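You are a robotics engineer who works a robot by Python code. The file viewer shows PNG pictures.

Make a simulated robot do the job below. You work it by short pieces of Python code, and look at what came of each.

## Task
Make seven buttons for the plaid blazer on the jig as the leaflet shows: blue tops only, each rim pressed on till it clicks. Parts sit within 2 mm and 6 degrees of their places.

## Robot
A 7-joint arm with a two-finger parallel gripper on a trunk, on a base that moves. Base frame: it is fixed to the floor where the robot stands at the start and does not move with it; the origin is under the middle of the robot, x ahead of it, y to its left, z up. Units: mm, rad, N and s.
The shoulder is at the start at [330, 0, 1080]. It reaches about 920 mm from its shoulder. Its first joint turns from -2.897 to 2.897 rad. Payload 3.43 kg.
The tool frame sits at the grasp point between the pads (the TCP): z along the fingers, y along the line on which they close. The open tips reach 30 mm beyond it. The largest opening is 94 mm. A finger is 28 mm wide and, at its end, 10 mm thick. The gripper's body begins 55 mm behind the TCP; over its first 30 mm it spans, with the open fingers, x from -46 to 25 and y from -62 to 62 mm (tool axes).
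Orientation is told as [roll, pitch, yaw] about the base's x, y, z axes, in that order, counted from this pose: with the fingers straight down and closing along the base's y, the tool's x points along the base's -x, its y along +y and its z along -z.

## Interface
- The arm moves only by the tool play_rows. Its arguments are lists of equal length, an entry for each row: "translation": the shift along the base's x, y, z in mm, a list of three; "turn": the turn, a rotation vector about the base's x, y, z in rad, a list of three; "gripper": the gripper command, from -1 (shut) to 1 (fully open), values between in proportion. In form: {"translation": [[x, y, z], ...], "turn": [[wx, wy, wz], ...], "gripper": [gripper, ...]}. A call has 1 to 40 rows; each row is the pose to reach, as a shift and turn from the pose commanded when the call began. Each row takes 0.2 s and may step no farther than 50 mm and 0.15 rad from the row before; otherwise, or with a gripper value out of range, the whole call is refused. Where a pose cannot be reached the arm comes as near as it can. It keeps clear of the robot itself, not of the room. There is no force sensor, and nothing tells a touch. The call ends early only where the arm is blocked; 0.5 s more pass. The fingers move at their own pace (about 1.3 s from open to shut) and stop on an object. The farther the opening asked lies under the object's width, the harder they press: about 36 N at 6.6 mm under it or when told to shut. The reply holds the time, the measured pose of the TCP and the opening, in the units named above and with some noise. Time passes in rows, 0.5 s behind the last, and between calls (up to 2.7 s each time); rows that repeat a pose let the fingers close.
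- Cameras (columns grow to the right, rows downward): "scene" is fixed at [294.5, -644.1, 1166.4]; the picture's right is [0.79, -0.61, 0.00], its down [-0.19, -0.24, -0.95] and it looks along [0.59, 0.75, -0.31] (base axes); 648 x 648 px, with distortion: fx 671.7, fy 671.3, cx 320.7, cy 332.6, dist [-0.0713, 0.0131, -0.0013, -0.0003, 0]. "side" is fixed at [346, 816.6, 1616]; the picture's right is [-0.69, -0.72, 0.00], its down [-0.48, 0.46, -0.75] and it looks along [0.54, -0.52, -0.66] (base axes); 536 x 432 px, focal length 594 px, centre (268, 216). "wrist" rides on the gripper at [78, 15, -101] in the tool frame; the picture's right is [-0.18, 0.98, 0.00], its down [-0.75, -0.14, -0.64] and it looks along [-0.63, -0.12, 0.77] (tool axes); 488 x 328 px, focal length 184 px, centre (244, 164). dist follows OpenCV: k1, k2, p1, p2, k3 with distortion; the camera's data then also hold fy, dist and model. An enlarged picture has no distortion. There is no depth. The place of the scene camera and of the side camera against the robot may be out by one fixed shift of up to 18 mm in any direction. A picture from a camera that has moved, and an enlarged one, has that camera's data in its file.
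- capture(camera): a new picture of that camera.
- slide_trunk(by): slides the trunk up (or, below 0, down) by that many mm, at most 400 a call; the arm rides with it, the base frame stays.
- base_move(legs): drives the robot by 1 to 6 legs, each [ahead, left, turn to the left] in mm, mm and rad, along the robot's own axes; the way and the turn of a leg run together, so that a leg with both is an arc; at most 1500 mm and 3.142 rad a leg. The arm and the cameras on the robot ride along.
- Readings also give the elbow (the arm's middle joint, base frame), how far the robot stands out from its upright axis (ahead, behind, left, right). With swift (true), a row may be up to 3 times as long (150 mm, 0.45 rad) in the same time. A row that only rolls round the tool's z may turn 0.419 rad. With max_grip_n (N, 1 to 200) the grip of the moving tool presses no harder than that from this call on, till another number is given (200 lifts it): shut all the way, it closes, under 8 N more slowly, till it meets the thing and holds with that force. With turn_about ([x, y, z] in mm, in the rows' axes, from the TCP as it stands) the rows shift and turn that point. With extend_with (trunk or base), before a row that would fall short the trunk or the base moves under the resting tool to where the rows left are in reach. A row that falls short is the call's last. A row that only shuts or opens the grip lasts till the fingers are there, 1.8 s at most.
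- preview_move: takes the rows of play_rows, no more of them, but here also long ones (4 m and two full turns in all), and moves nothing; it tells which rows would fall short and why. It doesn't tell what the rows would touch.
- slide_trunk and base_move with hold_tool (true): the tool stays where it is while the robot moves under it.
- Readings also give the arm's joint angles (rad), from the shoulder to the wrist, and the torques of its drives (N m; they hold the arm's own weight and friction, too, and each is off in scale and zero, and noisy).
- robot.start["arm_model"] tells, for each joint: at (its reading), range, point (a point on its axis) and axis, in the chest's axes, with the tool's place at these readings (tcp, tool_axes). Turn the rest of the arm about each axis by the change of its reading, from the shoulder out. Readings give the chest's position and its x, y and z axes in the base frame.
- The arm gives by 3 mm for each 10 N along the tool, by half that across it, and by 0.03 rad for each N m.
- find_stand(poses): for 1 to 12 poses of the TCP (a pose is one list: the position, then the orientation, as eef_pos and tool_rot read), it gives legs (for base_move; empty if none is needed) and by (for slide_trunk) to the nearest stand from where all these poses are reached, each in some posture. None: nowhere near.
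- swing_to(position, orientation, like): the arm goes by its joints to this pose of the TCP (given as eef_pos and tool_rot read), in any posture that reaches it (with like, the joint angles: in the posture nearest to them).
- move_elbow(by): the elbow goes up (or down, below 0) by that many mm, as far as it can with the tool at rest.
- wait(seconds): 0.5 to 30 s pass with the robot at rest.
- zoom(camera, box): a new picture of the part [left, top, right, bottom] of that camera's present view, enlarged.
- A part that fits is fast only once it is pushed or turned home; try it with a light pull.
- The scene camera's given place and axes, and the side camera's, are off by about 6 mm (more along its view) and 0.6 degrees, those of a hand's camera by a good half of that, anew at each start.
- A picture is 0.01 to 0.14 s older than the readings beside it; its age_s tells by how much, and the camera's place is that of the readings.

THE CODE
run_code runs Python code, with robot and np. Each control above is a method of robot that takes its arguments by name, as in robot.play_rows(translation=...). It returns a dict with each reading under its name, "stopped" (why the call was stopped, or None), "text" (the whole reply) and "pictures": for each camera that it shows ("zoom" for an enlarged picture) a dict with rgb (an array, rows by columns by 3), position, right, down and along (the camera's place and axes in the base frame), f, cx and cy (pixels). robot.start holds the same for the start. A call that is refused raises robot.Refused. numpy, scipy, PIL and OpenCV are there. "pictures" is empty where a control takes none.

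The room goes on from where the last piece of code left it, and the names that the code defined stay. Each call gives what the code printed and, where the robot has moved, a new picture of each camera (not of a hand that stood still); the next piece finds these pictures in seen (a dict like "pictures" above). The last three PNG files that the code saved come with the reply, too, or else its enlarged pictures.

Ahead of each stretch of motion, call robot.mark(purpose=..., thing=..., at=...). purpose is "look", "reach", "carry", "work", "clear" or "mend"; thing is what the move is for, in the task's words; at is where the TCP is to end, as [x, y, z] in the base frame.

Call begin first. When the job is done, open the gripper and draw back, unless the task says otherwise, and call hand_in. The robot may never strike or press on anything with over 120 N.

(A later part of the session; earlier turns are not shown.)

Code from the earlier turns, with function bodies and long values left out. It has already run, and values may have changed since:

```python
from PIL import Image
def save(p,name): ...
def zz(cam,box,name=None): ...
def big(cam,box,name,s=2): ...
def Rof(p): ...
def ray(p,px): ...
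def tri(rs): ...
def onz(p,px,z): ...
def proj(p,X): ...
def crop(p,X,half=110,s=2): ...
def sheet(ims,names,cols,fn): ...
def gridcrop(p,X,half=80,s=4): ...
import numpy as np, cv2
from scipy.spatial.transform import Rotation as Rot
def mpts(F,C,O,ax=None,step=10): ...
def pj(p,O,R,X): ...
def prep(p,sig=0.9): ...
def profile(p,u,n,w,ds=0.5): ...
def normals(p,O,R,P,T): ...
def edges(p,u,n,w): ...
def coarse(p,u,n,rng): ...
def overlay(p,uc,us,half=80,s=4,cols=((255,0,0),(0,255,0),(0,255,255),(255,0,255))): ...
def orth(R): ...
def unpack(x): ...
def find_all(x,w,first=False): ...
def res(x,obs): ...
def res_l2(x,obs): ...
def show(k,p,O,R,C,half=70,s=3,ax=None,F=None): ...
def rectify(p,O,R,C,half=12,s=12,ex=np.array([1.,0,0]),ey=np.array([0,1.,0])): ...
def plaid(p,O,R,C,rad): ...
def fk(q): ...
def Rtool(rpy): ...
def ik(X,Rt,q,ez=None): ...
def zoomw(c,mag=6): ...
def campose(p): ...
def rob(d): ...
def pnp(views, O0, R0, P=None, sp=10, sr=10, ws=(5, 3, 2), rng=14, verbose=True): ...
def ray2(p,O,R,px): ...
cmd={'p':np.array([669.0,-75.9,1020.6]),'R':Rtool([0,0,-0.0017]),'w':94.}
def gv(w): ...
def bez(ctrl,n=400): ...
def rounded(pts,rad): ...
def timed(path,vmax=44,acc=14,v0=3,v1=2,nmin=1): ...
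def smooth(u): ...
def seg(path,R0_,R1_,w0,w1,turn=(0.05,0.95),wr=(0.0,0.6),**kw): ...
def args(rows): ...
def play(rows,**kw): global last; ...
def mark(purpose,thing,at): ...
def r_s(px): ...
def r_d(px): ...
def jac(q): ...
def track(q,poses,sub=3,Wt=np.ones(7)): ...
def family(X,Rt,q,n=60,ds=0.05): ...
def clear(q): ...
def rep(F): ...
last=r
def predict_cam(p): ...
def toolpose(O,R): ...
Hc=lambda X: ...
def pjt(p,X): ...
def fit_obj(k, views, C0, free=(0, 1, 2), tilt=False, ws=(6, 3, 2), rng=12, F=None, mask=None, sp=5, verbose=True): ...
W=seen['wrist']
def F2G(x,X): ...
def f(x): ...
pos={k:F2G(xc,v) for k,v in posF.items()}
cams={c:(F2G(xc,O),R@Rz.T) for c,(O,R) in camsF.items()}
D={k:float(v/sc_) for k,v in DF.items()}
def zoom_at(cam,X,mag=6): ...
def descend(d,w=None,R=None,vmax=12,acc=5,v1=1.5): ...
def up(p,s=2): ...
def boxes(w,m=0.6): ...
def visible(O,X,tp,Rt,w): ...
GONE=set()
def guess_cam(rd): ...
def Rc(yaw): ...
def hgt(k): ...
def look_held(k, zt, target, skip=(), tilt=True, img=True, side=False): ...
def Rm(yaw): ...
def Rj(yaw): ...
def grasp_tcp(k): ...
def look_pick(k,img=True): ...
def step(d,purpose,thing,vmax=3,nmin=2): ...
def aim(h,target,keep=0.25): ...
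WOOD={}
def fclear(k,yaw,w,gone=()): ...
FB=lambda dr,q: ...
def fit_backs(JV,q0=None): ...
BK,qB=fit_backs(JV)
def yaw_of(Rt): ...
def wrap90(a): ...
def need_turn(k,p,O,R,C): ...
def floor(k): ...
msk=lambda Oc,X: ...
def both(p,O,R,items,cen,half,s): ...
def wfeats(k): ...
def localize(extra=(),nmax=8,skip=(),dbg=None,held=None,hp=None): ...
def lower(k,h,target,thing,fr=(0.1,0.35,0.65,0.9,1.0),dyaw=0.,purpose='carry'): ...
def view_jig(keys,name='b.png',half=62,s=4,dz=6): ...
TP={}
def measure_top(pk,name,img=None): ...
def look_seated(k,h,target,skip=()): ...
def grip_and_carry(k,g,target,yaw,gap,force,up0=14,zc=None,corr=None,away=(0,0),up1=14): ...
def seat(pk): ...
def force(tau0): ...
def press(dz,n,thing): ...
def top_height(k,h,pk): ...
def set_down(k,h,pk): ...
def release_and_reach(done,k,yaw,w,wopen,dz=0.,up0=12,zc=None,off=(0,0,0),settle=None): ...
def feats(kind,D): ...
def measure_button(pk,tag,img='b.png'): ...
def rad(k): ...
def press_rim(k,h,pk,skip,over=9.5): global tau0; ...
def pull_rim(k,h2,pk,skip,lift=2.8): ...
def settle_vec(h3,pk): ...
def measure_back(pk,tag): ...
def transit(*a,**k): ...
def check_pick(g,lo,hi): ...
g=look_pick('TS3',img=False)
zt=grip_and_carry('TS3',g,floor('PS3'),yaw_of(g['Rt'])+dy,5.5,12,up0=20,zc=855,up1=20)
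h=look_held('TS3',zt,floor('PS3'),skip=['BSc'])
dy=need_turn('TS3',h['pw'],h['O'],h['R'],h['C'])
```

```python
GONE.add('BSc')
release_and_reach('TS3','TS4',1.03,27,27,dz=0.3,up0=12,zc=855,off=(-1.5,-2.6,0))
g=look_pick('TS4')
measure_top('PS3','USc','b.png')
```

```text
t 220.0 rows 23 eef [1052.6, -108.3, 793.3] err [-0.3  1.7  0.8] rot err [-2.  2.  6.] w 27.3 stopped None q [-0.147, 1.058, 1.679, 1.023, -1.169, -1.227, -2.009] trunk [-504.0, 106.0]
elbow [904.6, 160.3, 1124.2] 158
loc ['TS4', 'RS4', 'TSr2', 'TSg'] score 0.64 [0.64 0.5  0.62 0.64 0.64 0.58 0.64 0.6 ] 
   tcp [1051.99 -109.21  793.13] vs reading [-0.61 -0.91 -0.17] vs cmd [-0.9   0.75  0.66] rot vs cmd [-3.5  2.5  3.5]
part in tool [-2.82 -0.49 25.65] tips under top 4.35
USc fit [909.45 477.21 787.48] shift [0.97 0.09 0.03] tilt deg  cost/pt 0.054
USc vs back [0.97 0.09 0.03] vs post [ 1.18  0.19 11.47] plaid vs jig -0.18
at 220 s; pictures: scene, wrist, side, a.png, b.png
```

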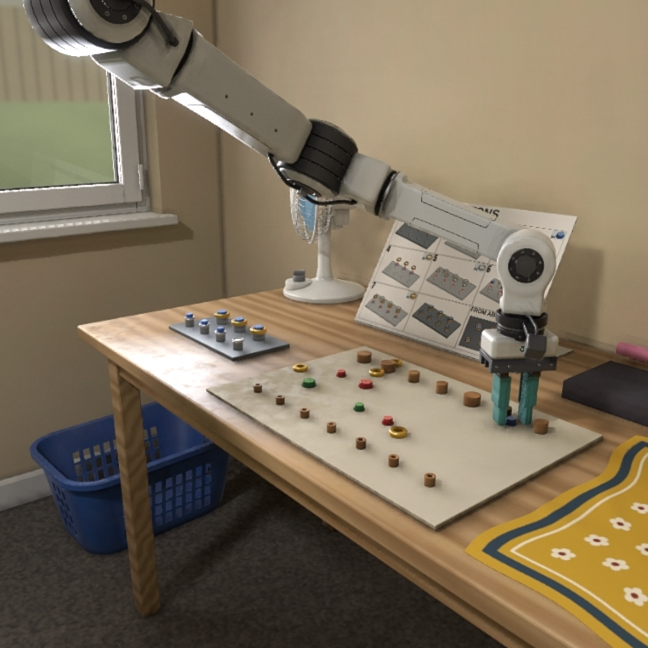

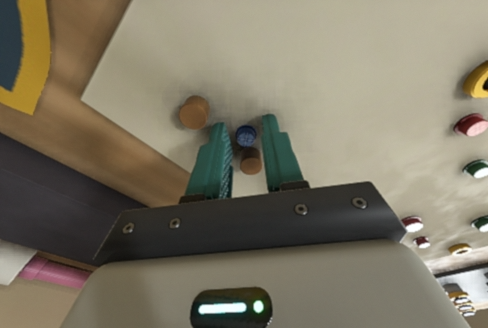

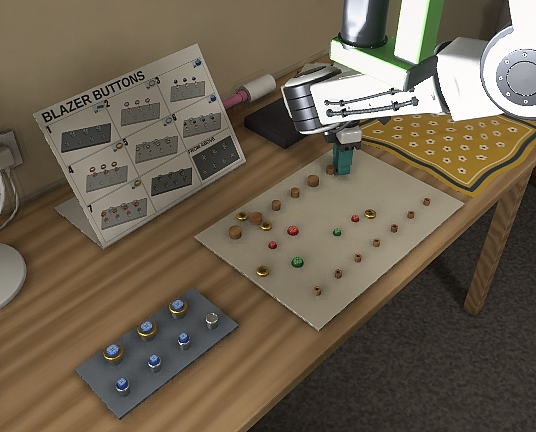

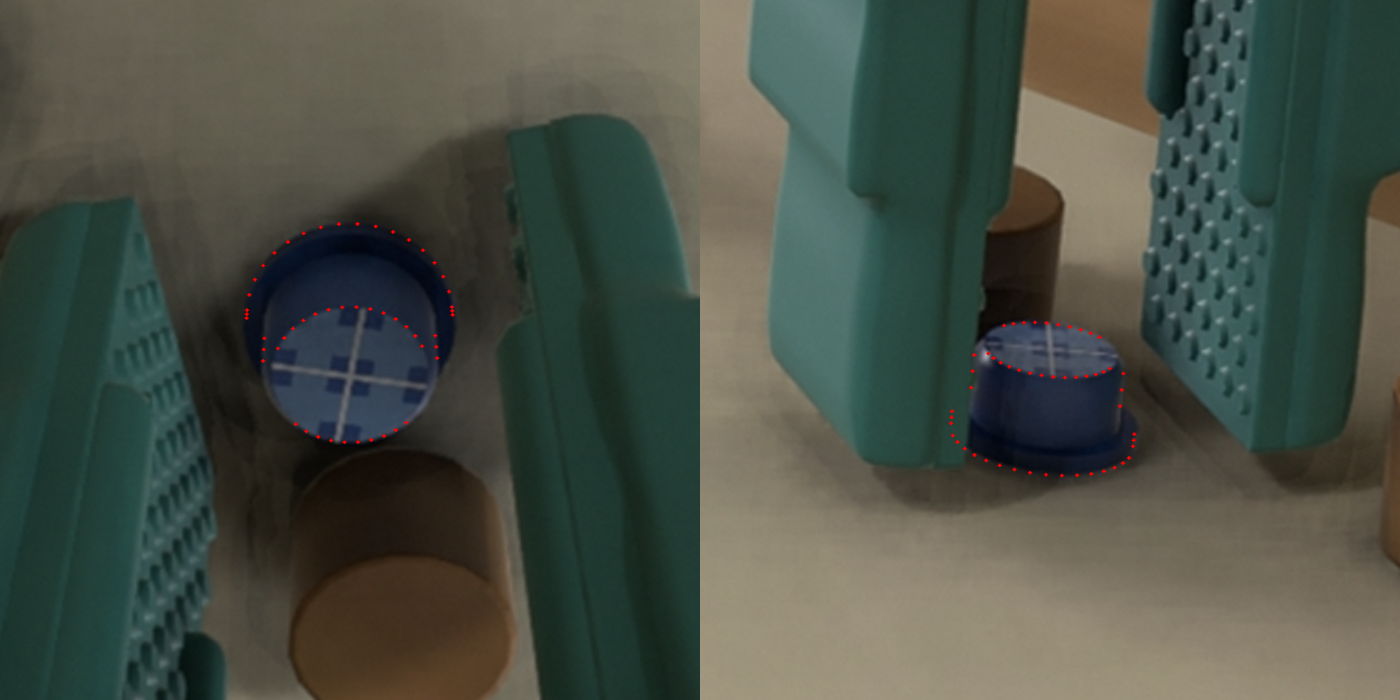

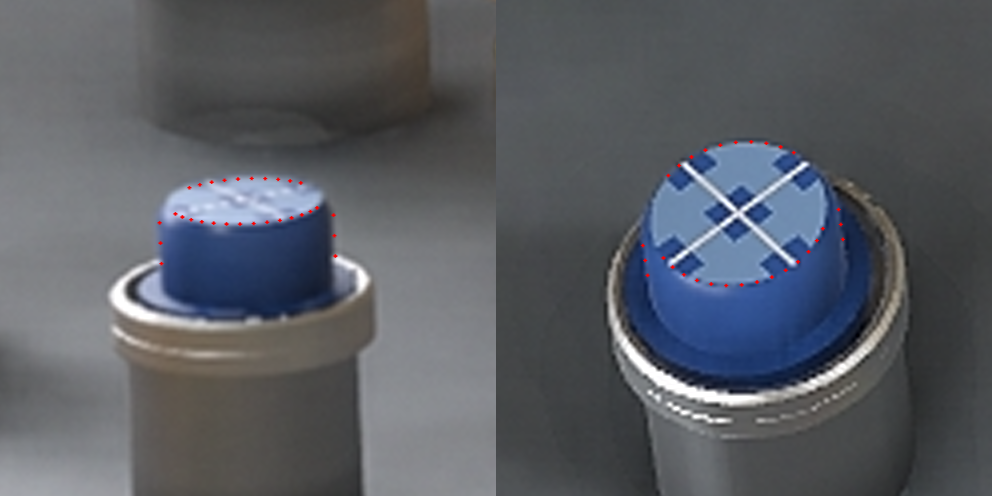

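```python
dy=need_turn('TS4',g['pw'],g['O'],g['R'],pos['TS4'])
zt=grip_and_carry('TS4',g,floor('PS4'),yaw_of(g['Rt'])+dy,5.5,12,up0=24,zc=857,up1=20,away=(-2,-3))
def look_held(k,zt,target,skip=(),img=True,xt=0.):
    O,R,tp,Rt=localize(held=(rad(k)+abs(xt),(zt,zt+hgt(k))),skip=skip)
    C0=tp+Rt@[xt,0,zt]
    ps=zoom_at('scene',C0-[0,0,6]); pw=zoomw(pjt(W,[xt,0,zt+4]),5 if k[1]=='L' else 6)['pictures']['zoom']
    msk=lambda Oc,X: visible(Oc,X,tp,Rt,last['gripper_width']+1.0)
    C,ax=fit_obj(k,[(pw,O,R),(ps,*cams['scene'])],C0,tilt=True,mask=msk,rng=10,ws=(4,3,2))
    ct=Rt.T@(C-tp); Cb=C-ax*hgt(k)
    print('in tool',ct.round(2),'bottom vs target',(Cb-target).round(2))
    if img:
        a=show(k,pw,O,R,C,140,2.5,ax); P=mpts(feats(k,D),C,cams['scene'][0],ax)[0]
        b=overlay(ps,pj(ps,*cams['scene'],C-[0,0,8]),[pj(ps,*cams['scene'],P)],70,5)
        Image.fromarray(np.hstack([a,b])).save('a.png')
    return dict(C=C,ax=ax,Cb=Cb,ct=ct,tp=tp,Rt=Rt,O=O,R=R,pw=pw,ps=ps)
h=look_held('TS4',zt,floor('PS4'),skip=['BSd'],xt=-2.8)
dy=need_turn('TS4',h['pw'],h['O'],h['R'],h['C']); print(np.degrees(dy))
```

```text
plaid 39.27 centre off 0.05 0.02
t 226.3 rows 22 eef [906.5, 412.7, 817.0] err [-0.6  1.1 -1.1] rot err [-2.  1.  2.] w 13.1 stopped None q [-1.443, 1.391, 2.199, 1.569, -1.353, -0.958, -0.623] trunk [-504.0, 106.0]
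elbow [658.3, 502.3, 1218.9] 57
loc ['USc', 'USb', 'RS1', 'USa', 'TSr', 'RS3', 'RS2'] score 0.8 [0.8 0.8 0.8 0.8 0.8 0.8 0.8 0.8] 
   tcp [907.98 411.67 818.42] vs reading [ 1.48 -1.03  1.42] vs cmd [0.83 0.04 0.33] rot vs cmd [-0.3  1.1  1.5]
TS4 fit [910.27 412.6  792.41] shift [-0.25 -0.07 -0.35] tilt deg [0.9 0.5] cost/pt 0.022
in tool [-2.550e+00  2.000e-02  2.601e+01] bottom vs target [ 0.34 -0.41  4.97]
plaid 9.98 centre off 0.1 -0.01
-8.908419525455413
at 226 s; pictures: scene, wrist, side, a.png
```

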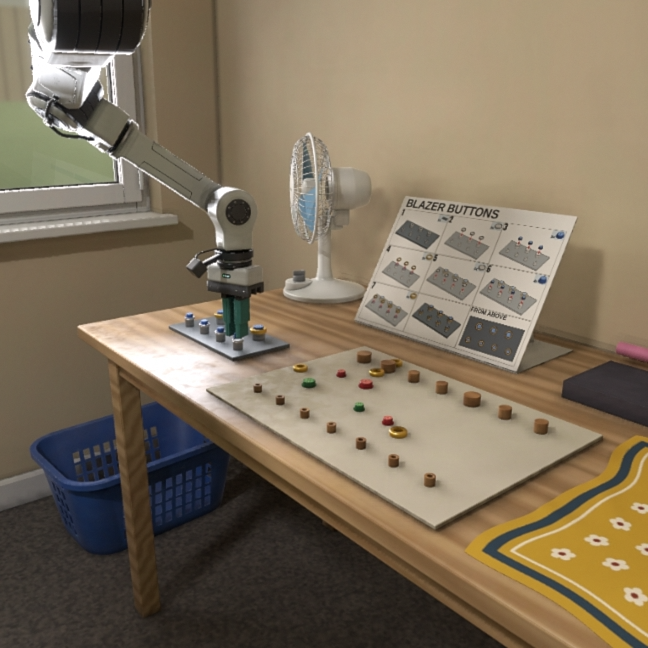

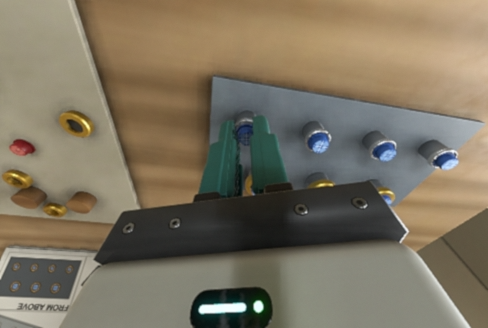

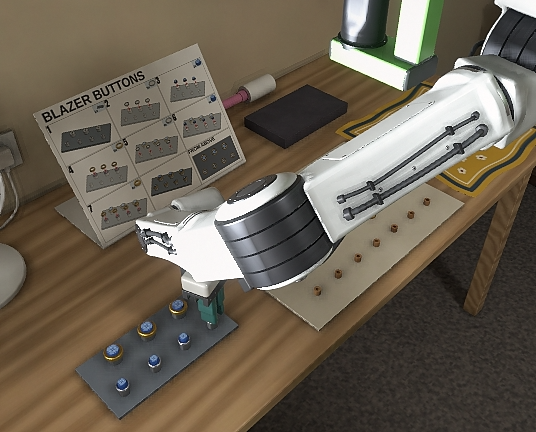

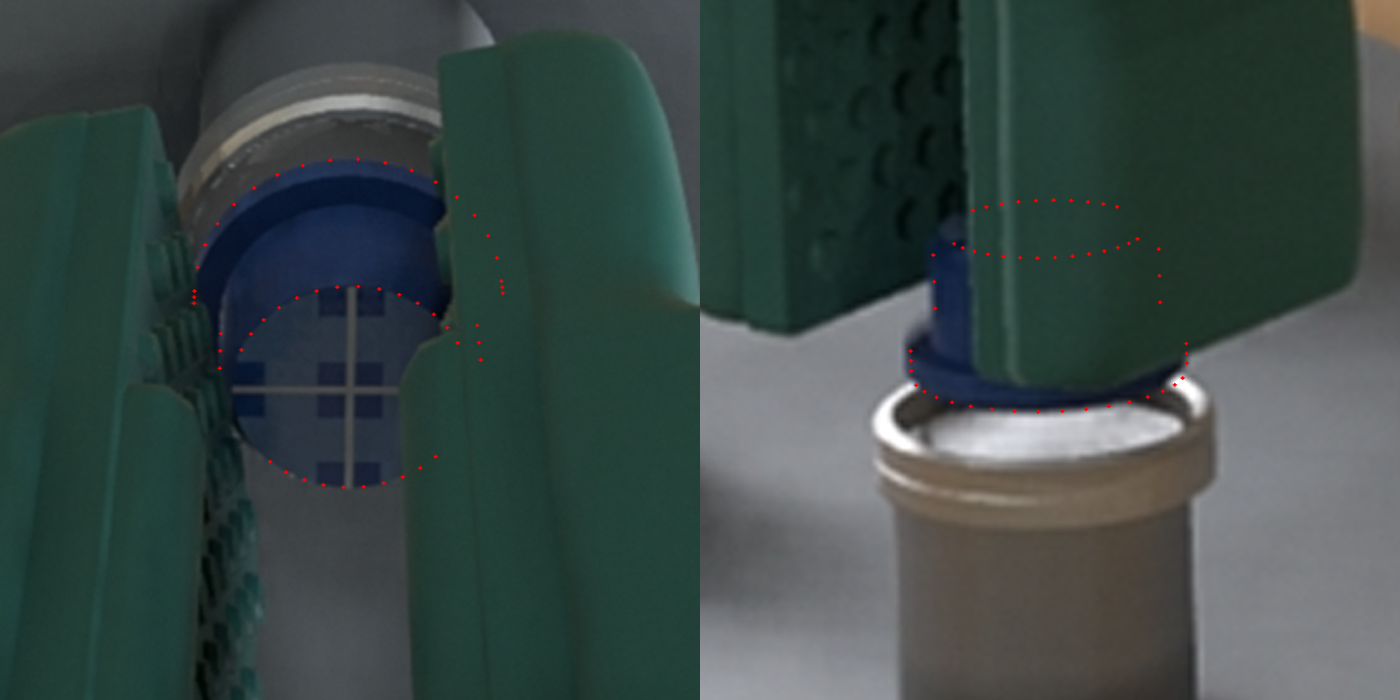

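```python
Rd=Rot.from_rotvec([0,0,dy]).as_matrix(); v=h['Cb']-h['tp']
d=aim(h,floor('PS4')+[0,0,3.8])-(Rd@v-v); p0=cmd['p']
rows=[(p0+d*f_,Rot.from_rotvec([0,0,dy*f_]).as_matrix()@cmd['R'],0) for f_ in (0.4,0.85,1.0)]
mark('carry','small blue top, plaid square over its back',rows[-1][0]); play(rows)
h=look_held('TS4',h['ct'][2],floor('PS4'),skip=['BSd'],xt=-2.6)
dy=need_turn('TS4',h['pw'],h['O'],h['R'],h['C']); print(np.degrees(dy))
```

```text
t 227.2 rows 3 eef [906.5, 412.0, 816.0] err [-0.8 -0.2 -0.6] rot err [-2.  4.  3.] w 13.1 stopped None q [-1.44, 1.393, 2.206, 1.564, -1.358, -0.949, -0.466] trunk [-504.0, 106.0]
loc ['USc', 'USb', 'RS1', 'USa', 'TLg', 'TSr', 'TLr', 'RS3'] score 0.79 [0.79 0.79 0.79 0.79 0.79 0.79 0.79 0.79] 
   tcp [907.69 412.12 816.22] vs reading [1.19 0.12 0.22] vs cmd [ 0.44 -0.07 -0.35] rot vs cmd [-0.9  1.1  4. ]
TS4 fit [909.88 412.67 790.58] shift [-0.27  0.01  0.38] tilt deg [0.8 0.5] cost/pt 0.02
in tool [-2.33  0.07 25.63] bottom vs target [-0.04 -0.35  3.14]
plaid 1.2 centre off 0.05 -0.06
-0.12633022490677623
at 227 s; pictures: scene, wrist, side, a.png
```

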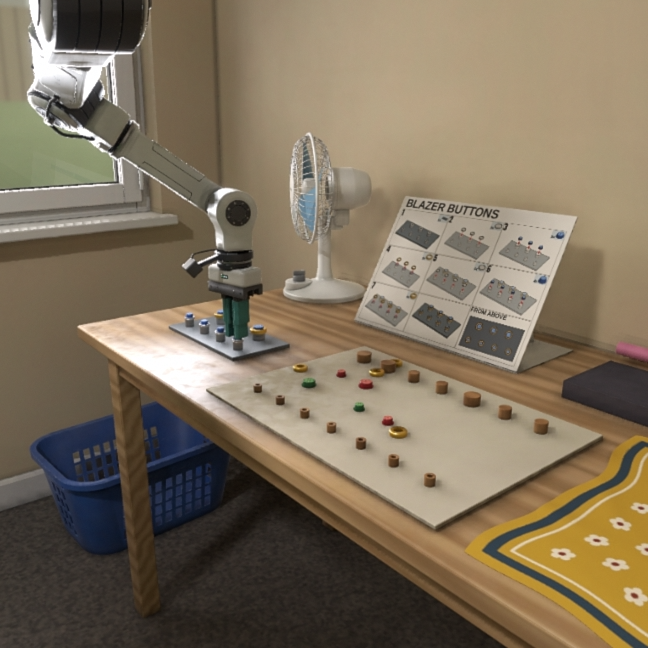

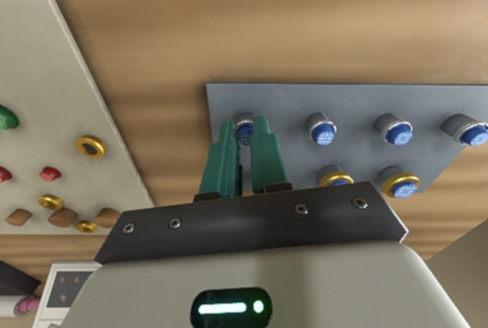

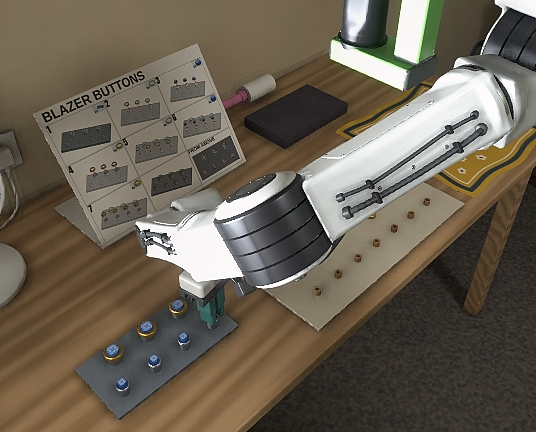

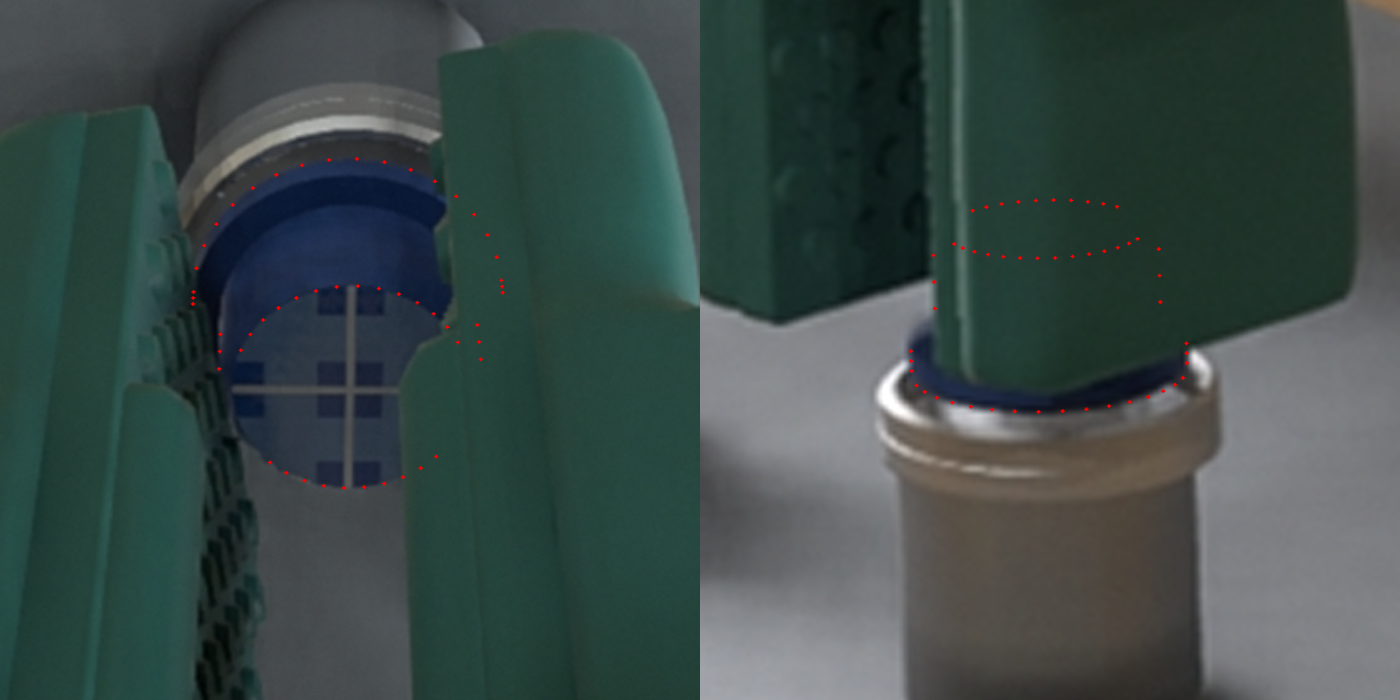

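```python
SS=np.array([0.25,0.2,0.8])
lower('TS4',h,floor('PS4')+[0,0,0.15],'small blue top into its back',fr=(0.35,0.75,1.0))
h2=look_seated('TS4',h,floor('PS4'),skip=['BSd'])
for k,ys,w in (('RS2',(0.3,0.4,0.5),36),('RS3',(-0.1,0,0.05,0.1,0.15,0.2),36),('RS4',(0.9,1.0,1.1),37)):
    print(k,[(y,fclear(k,y,w)) for y in ys])
print(WOOD['W2'][0]-pos['RS3'],WOOD['W2'][0]-pos['RS2'])
```

```text
aim [ 0.18  0.15 -3.86]
t 228.0 rows 3 eef [907.6, 414.2, 812.7] err [ 0.2  1.9 -0. ] rot err [-1.  3.  5.] w 13.1 stopped None q [-1.438, 1.386, 2.208, 1.555, -1.356, -0.948, -0.464] trunk [-504.0, 106.0]
loc ['USc', 'USb', 'RS1', 'USa', 'TSr', 'RS3'] score 0.82 [0.82 0.82 0.82 0.82 0.82 0.82 0.82 0.82] 
   tcp [907.93 412.45 813.13] vs reading [ 0.33 -1.75  0.43] vs cmd [0.5  0.11 0.42] rot vs cmd [-0.9  1.6  4.4]
if not slipped: bottom vs target [ 0.18 -0.02  0.05]
RS2 [(0.3, (7.2, 'W2')), (0.4, (8.7, 'W2')), (0.5, (7.7, 'W2'))]
RS3 [(-0.1, (2.0, 'W2')), (0, (3.6, 'W2')), (0.05, (4.4, 'W2')), (0.1, (4.6, 'W2')), (0.15, (3.8, 'W2')), (0.2, (2.9, 'W2'))]
RS4 [(0.9, (13.2, 'TSr2')), (1.0, (14.3, 'TSr2')), (1.1, (15.7, 'TSr2'))]
[28.27891441  2.27315557  8.58918375] [-30.37107841 -13.50066904   8.58918375]
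at 228 s; pictures: scene, wrist, side, a.png
```

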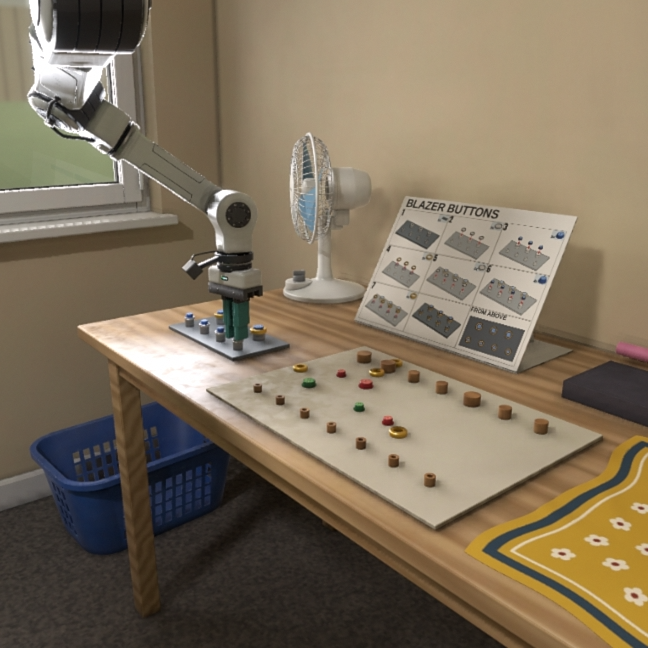

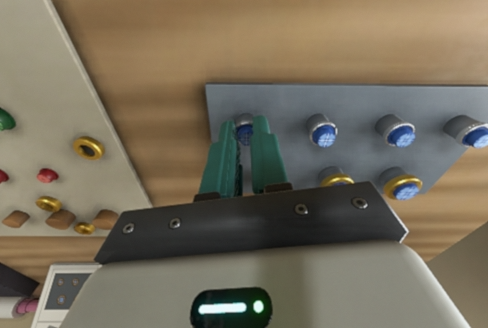

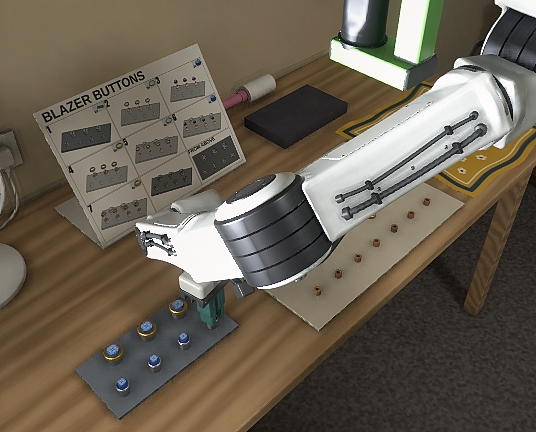

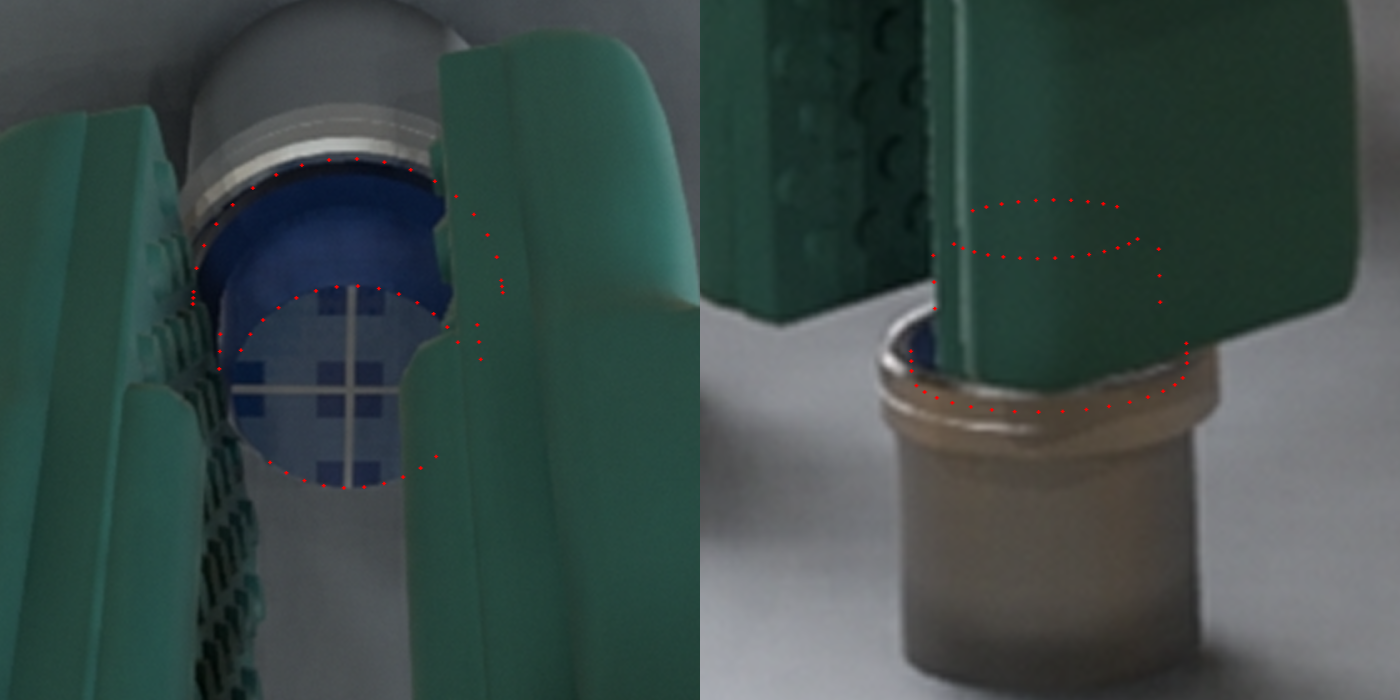

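```python
GONE.add('BSd'); BIASm=np.array([-0.5,0.4,0.2])
release_and_reach('TS4','RS1',0.7,37,27,dz=0.2,up0=12,zc=845)
g=look_pick('RS1')
measure_top('PS4','USd','b.png')
```

```text
t 231.0 rows 12 eef [943.2, 255.9, 789.9] err [0.8 0.3 0. ] rot err [ 1.  4. -4.] w 37.0 stopped None q [-1.185, 1.225, 2.131, 1.648, -1.133, -1.082, -1.372] trunk [-504.0, 106.0]
elbow [744.3, 456.0, 1165.1] 84
loc ['TLg', 'RS1', 'TSr', 'TLr', 'RS3', 'RS2'] score 0.68 [0.68 0.68 0.67 0.68 0.67 0.67 0.67 0.68] 
   tcp [942.81 255.5  789.88] vs reading [-0.39 -0.4  -0.02] vs cmd [ 0.44 -0.12 -0.02] rot vs cmd [ 0.1  3.6 -3.3]
part in tool [ 0.31  0.97 24.39] tips under top 5.61
USd fit [910.36 413.04 787.47] shift [0.58 0.1  0.03] tilt deg  cost/pt 0.075
USd vs back [0.58 0.1  0.03] vs post [ 0.89 -0.04 11.47] plaid vs jig 0.03
at 231 s; pictures: scene, wrist, side, a.png, b.png
```

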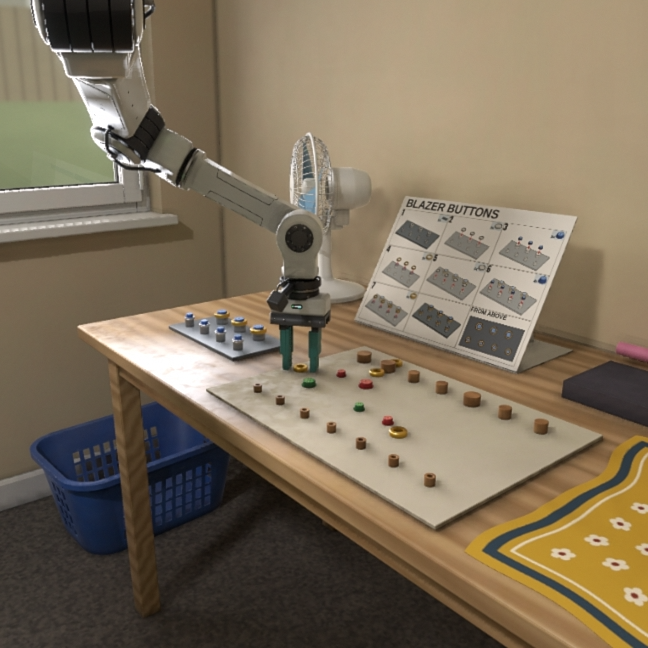

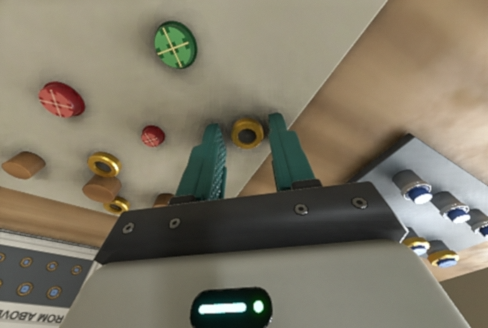

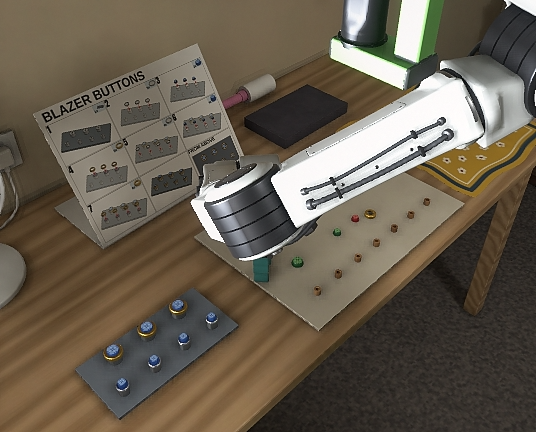

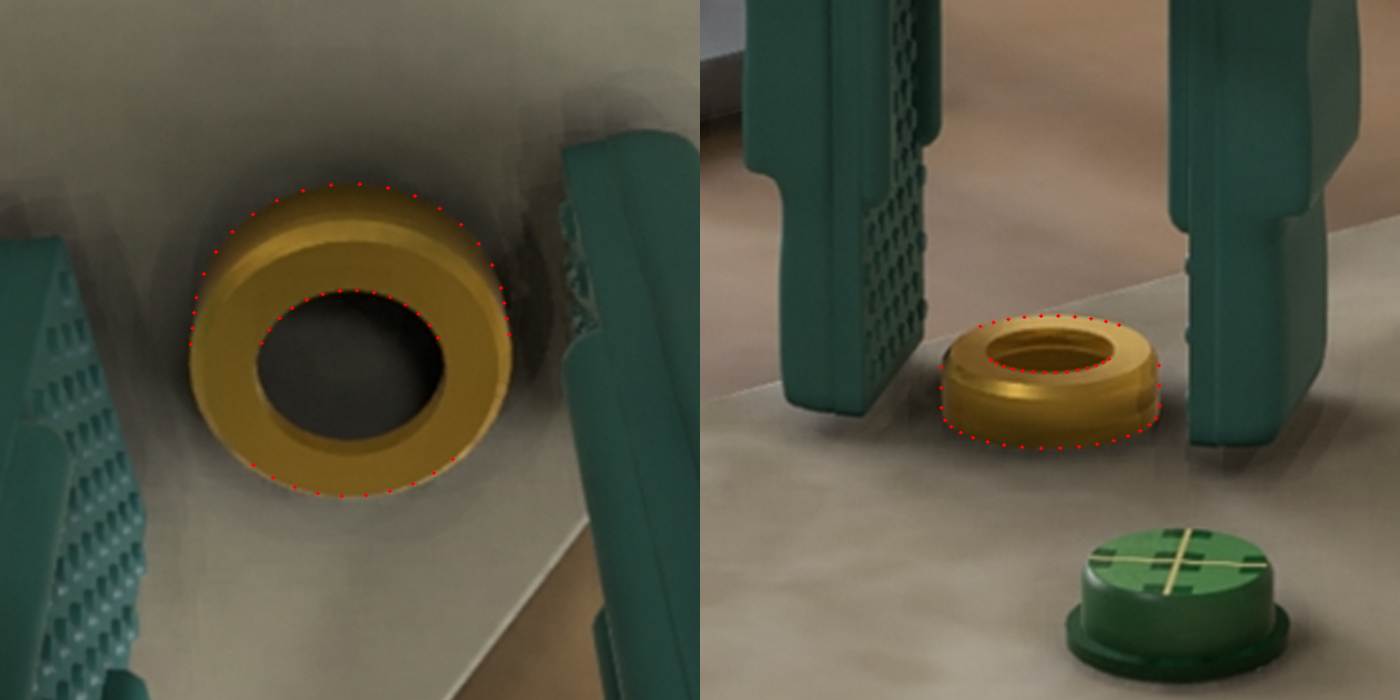

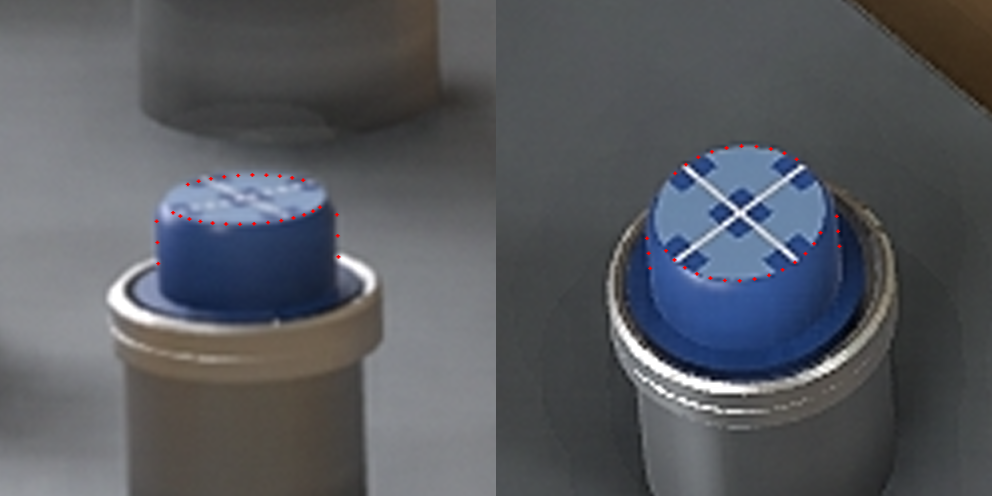

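```python
ims=[]
for pk,tag in (('PS1','a'),('PS2','b'),('PS3','c'),('PS4','d')):
    C0=np.r_[TP[pk][:2],pos[pk][2]+11.64]; vs=[(zoom_at(c,C0-[0,0,5]),*cams[c]) for c in cams]
    C=fit_obj('US'+tag,vs,C0,free=(0,1),rng=0,ws=(3,2,2),verbose=False); a=plaid(*vs[1],C,5.6)
    F=FB(0.,qB); F=[F[0],F[1],F[4]]
    B=fit_obj('BS',vs,BK[pk],free=(0,1),rng=0,ws=(2.5,2,1.5),F=F,verbose=False,sp=0.5)
    print(pk,'top',(C-pos[pk]).round(2),'plaid centre',np.round(a[1:],2),'back',(B-pos[pk]).round(2),'was',(BK[pk]-pos[pk]).round(2))
    TP[pk]=C; pos['US'+tag]=C; BK[pk]=B-[0.1,0.08,0]
    ims+=[overlay(p,pj(p,O,R,C-[0,0,5]),[pj(p,O,R,mpts(F,B,O)[0]),pj(p,O,R,mpts(feats('US',D),C,O)[0])],56,4) for p,O,R in vs]
sheet(ims,['']*8,4,'b.png')
zt=grip_and_carry('RS1',g,seat('PS1'),1.08,11.0,200,up0=22,zc=858,up1=20)
h=look_held('RS1',zt,seat('PS1'),skip=['USa'])
```

```text
PS1 top [ 0.81 -0.44 11.64] plaid centre [0.07 0.02] back [ 0.37 -0.05  3.96] was [ 0.27 -0.06  3.96]
PS2 top [ 0.57 -0.34 11.64] plaid centre [0.02 0.03] back [ 0.36 -0.19  3.96] was [0.27 0.04 3.96]
PS3 top [ 1.05  0.19 11.64] plaid centre [0.04 0.06] back [0.37 0.13 3.96] was [0.21 0.1  3.96]
PS4 top [ 0.79 -0.02 11.64] plaid centre [0.05 0.05] back [ 0.47 -0.07  3.96] was [ 0.31 -0.15  3.96]
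t 235.4 rows 17 eef [906.6, 605.0, 818.3] err [0.  0.3 0. ] rot err [-1.  3. -4.] w 24.3 stopped None q [-1.51, 1.278, 2.004, 0.97, -1.555, -1.056, -0.607] trunk [-504.0, 106.0]
elbow [642.5, 499.4, 1187.3] 71
loc ['USb', 'VLa', 'VLb', 'QLa', 'QLb'] score 0.86 [0.86 0.86 0.86 0.86 0.86 0.86 0.86 0.86] 
   tcp [906.59 604.6  818.62] vs reading [-0.01 -0.4   0.32] vs cmd [ 0.03 -0.08  0.34] rot vs cmd [ 1.1  3.6 -4.2]
RS1 fit [906.5  604.59 794.15] shift [ 0.05 -0.04 -0.08] tilt deg [ 0.2 -0.8] cost/pt 0.063
in tool [ 1.000e-02 -6.000e-02  2.447e+01] bottom vs target [ 0.07 -0.02 10.76]
at 235 s; pictures: scene, wrist, side, b.png, a.png
```

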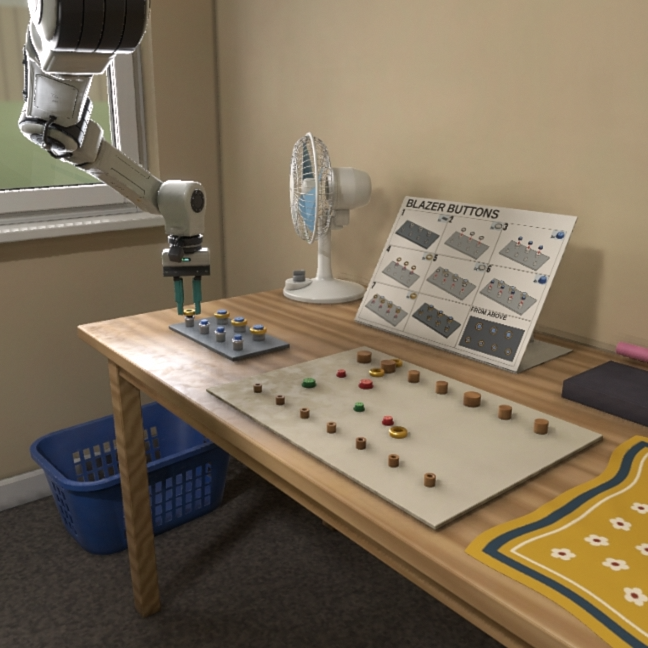

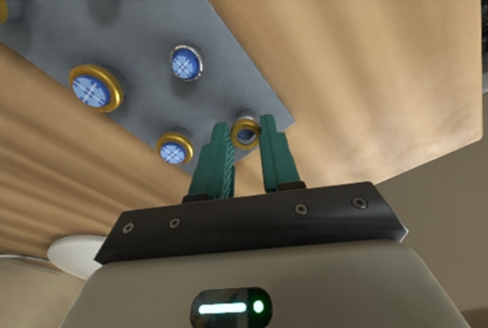

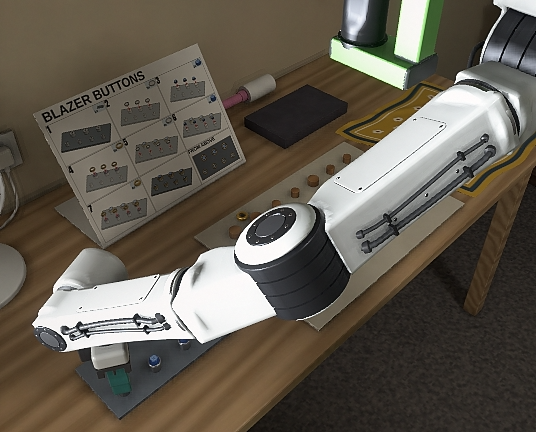

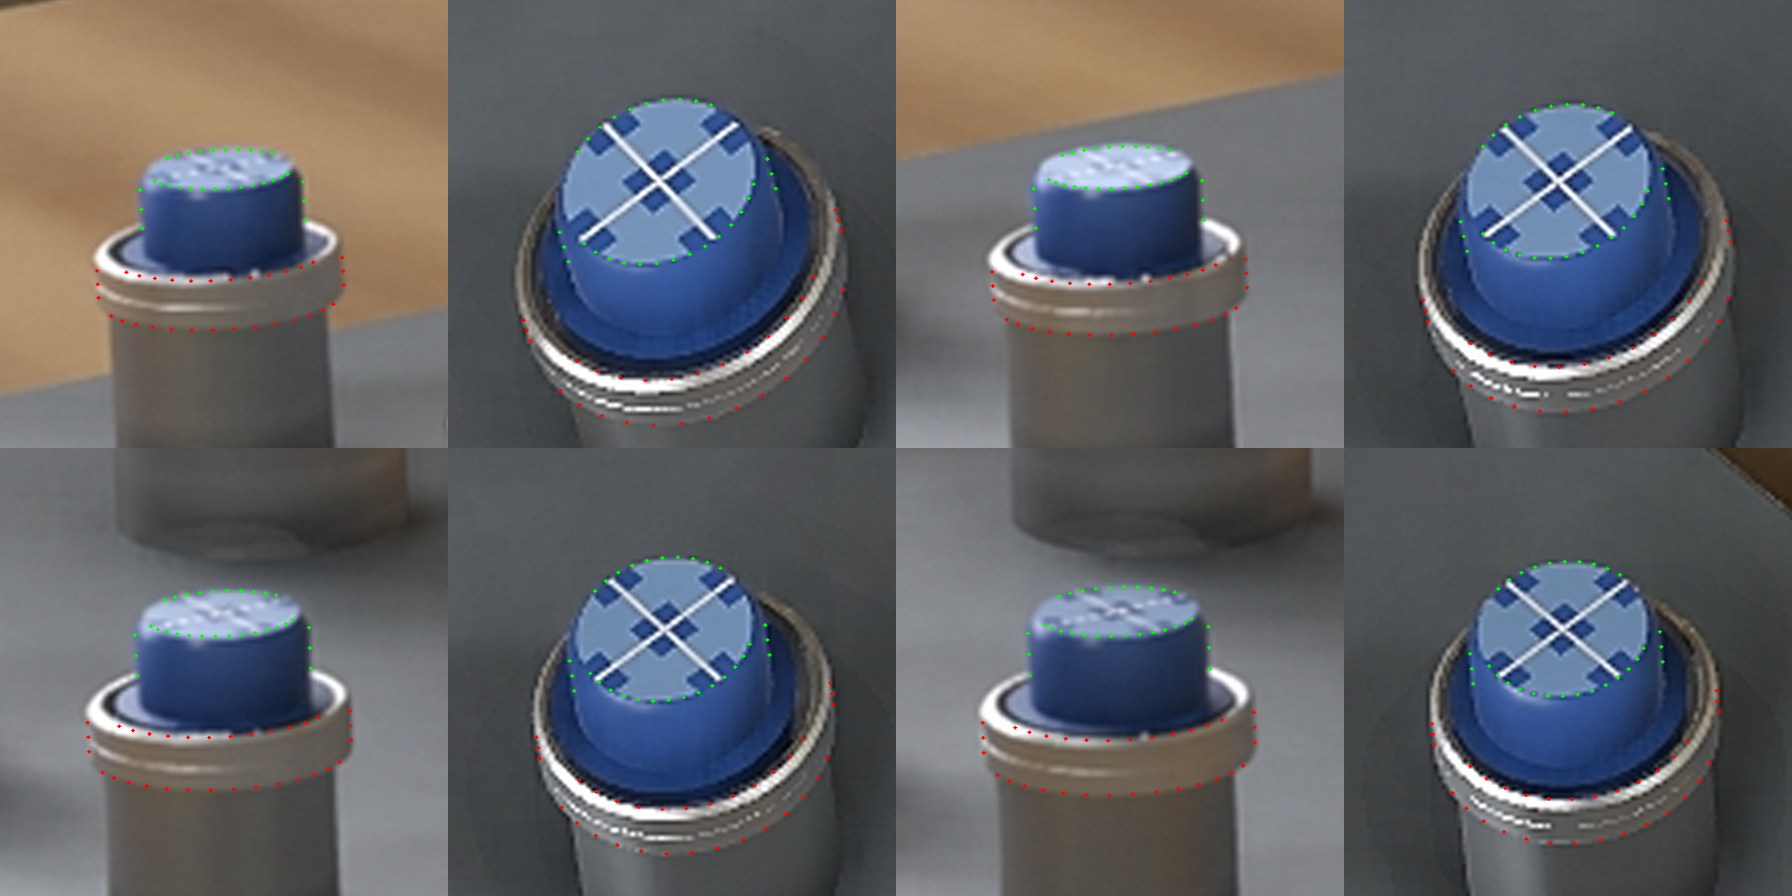

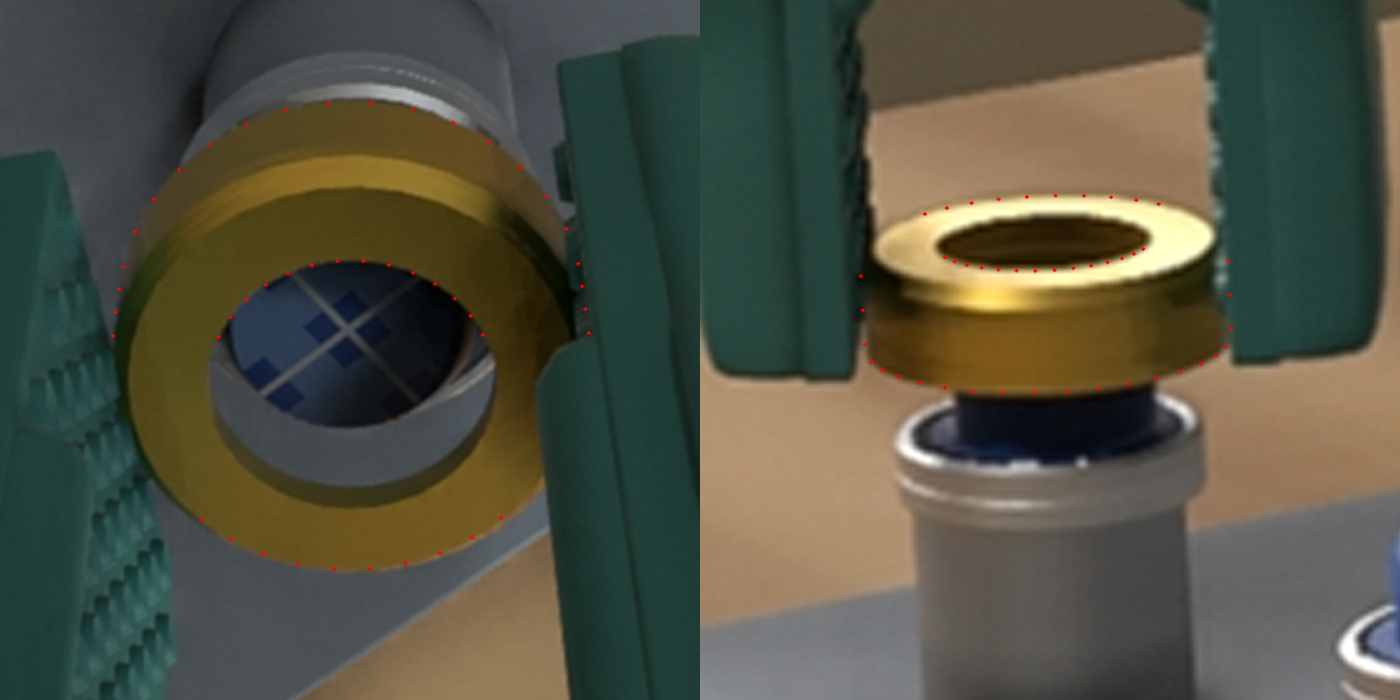

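```python
h2=press_rim('RS1',h,'PS1',['USa'],over=9.0)
print(h2['Cb'][2]-pos['PS1'][2])
```

```text
aim [ -0.23  -0.19 -10.9 ]
t 237.3 rows 9 eef [905.8, 607.3, 807.2] err [-0.5  2.8  8.8] rot err [-1.  3. -0.] w 24.4 stopped None q [-1.494, 1.25, 1.995, 0.923, -1.55, -1.051, -0.586] trunk [-504.0, 106.0]
force [-6.2 -2.  29. ]
loc ['USb', 'VLa', 'VLb', 'QLa', 'QLb'] score 0.82 [0.83 0.15 0.83 0.83 0.83 0.82 0.82 0.82] 
   tcp [906.77 605.59 807.21] vs reading [ 0.97 -1.71  0.01] vs cmd [0.44 1.1  8.83] rot vs cmd [-0.1  3.3 -0.7]
RS1 fit [906.4  605.19 783.66] shift [-0.24 -0.4   0.12] tilt deg [-0.1  0.1] cost/pt 0.041
in tool [ 0.47  0.03 23.55] bottom vs target [-0.    0.47  0.27]
top above post 11.49 above rim 3.83
0.26564416085602716
at 237 s; pictures: scene, wrist, side, b.png
```

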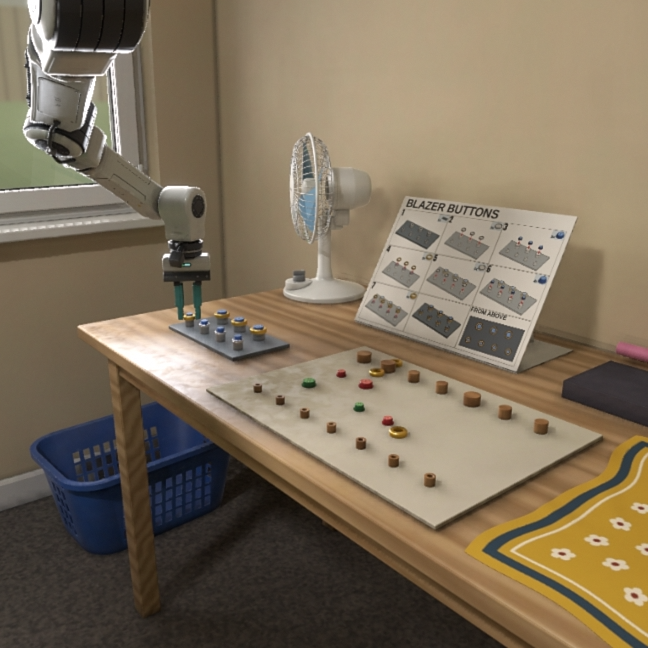

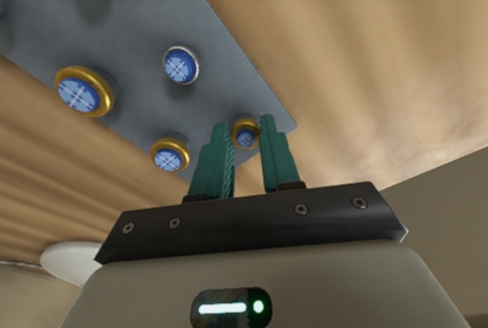

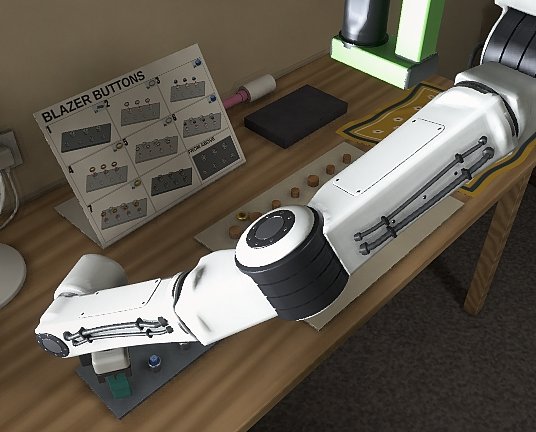

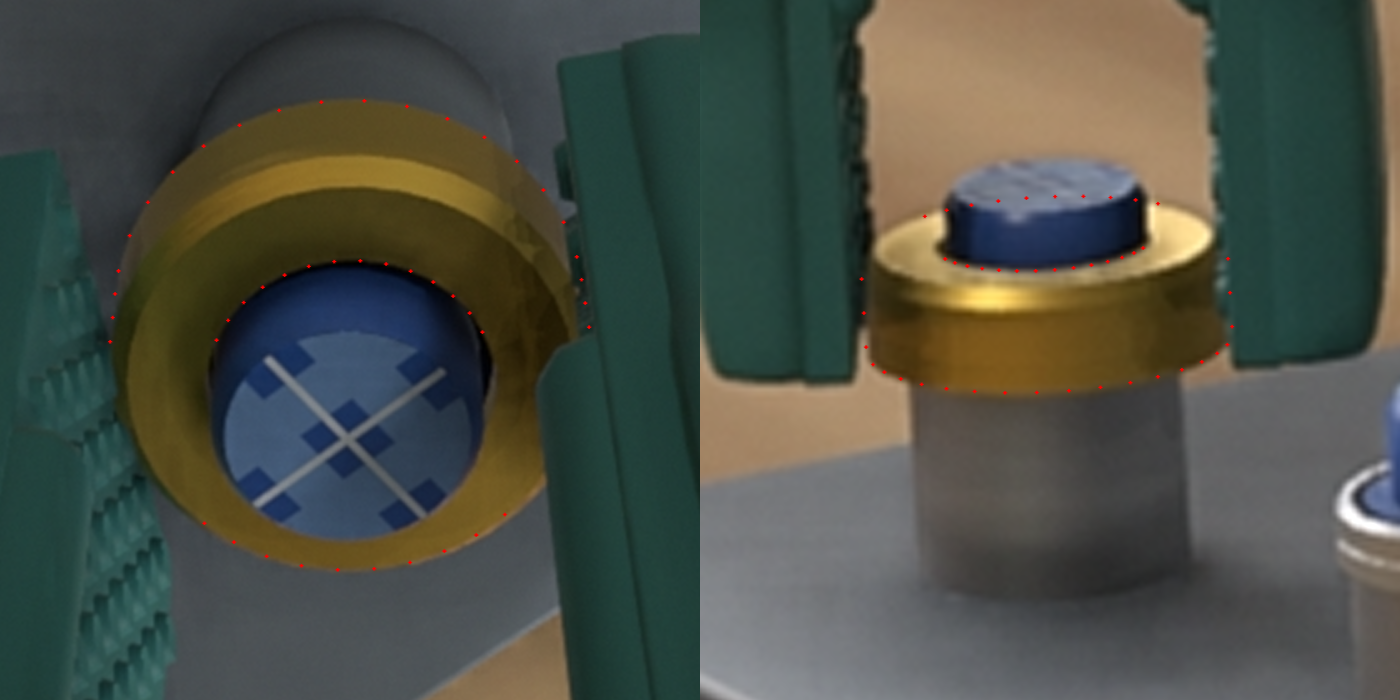

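```python
h3=pull_rim('RS1',h2,'PS1',['USa'])
```

```text
t 238.6 rows 4 eef [905.4, 606.1, 810.7] err [-0.9  1.6  0.7] rot err [-0.  4. -3.] w 24.3 stopped None q [-1.503, 1.257, 1.991, 0.942, -1.543, -1.054, -0.592] trunk [-504.0, 106.0]
force [-2.4 -0.6  0.7]
loc ['USb', 'VLa', 'VLb', 'QLa', 'QLb'] score 0.84 [0.84 0.84 0.84 0.84 0.84 0.84 0.84 0.84] 
   tcp [906.77 605.3  810.63] vs reading [ 1.37 -0.8  -0.07] vs cmd [0.44 0.82 0.62] rot vs cmd [ 1.6  4.1 -3.8]
RS1 fit [906.48 605.03 787.08] shift [-0.15 -0.31 -0.  ] tilt deg [-0.2 -0.1] cost/pt 0.047
in tool [ 3.400e-01 -2.000e-02  2.355e+01] bottom vs target [0.08 0.33 3.68]
top above post 14.9 above rim 3.82
at 239 s; pictures: scene, wrist, side, a.png
```

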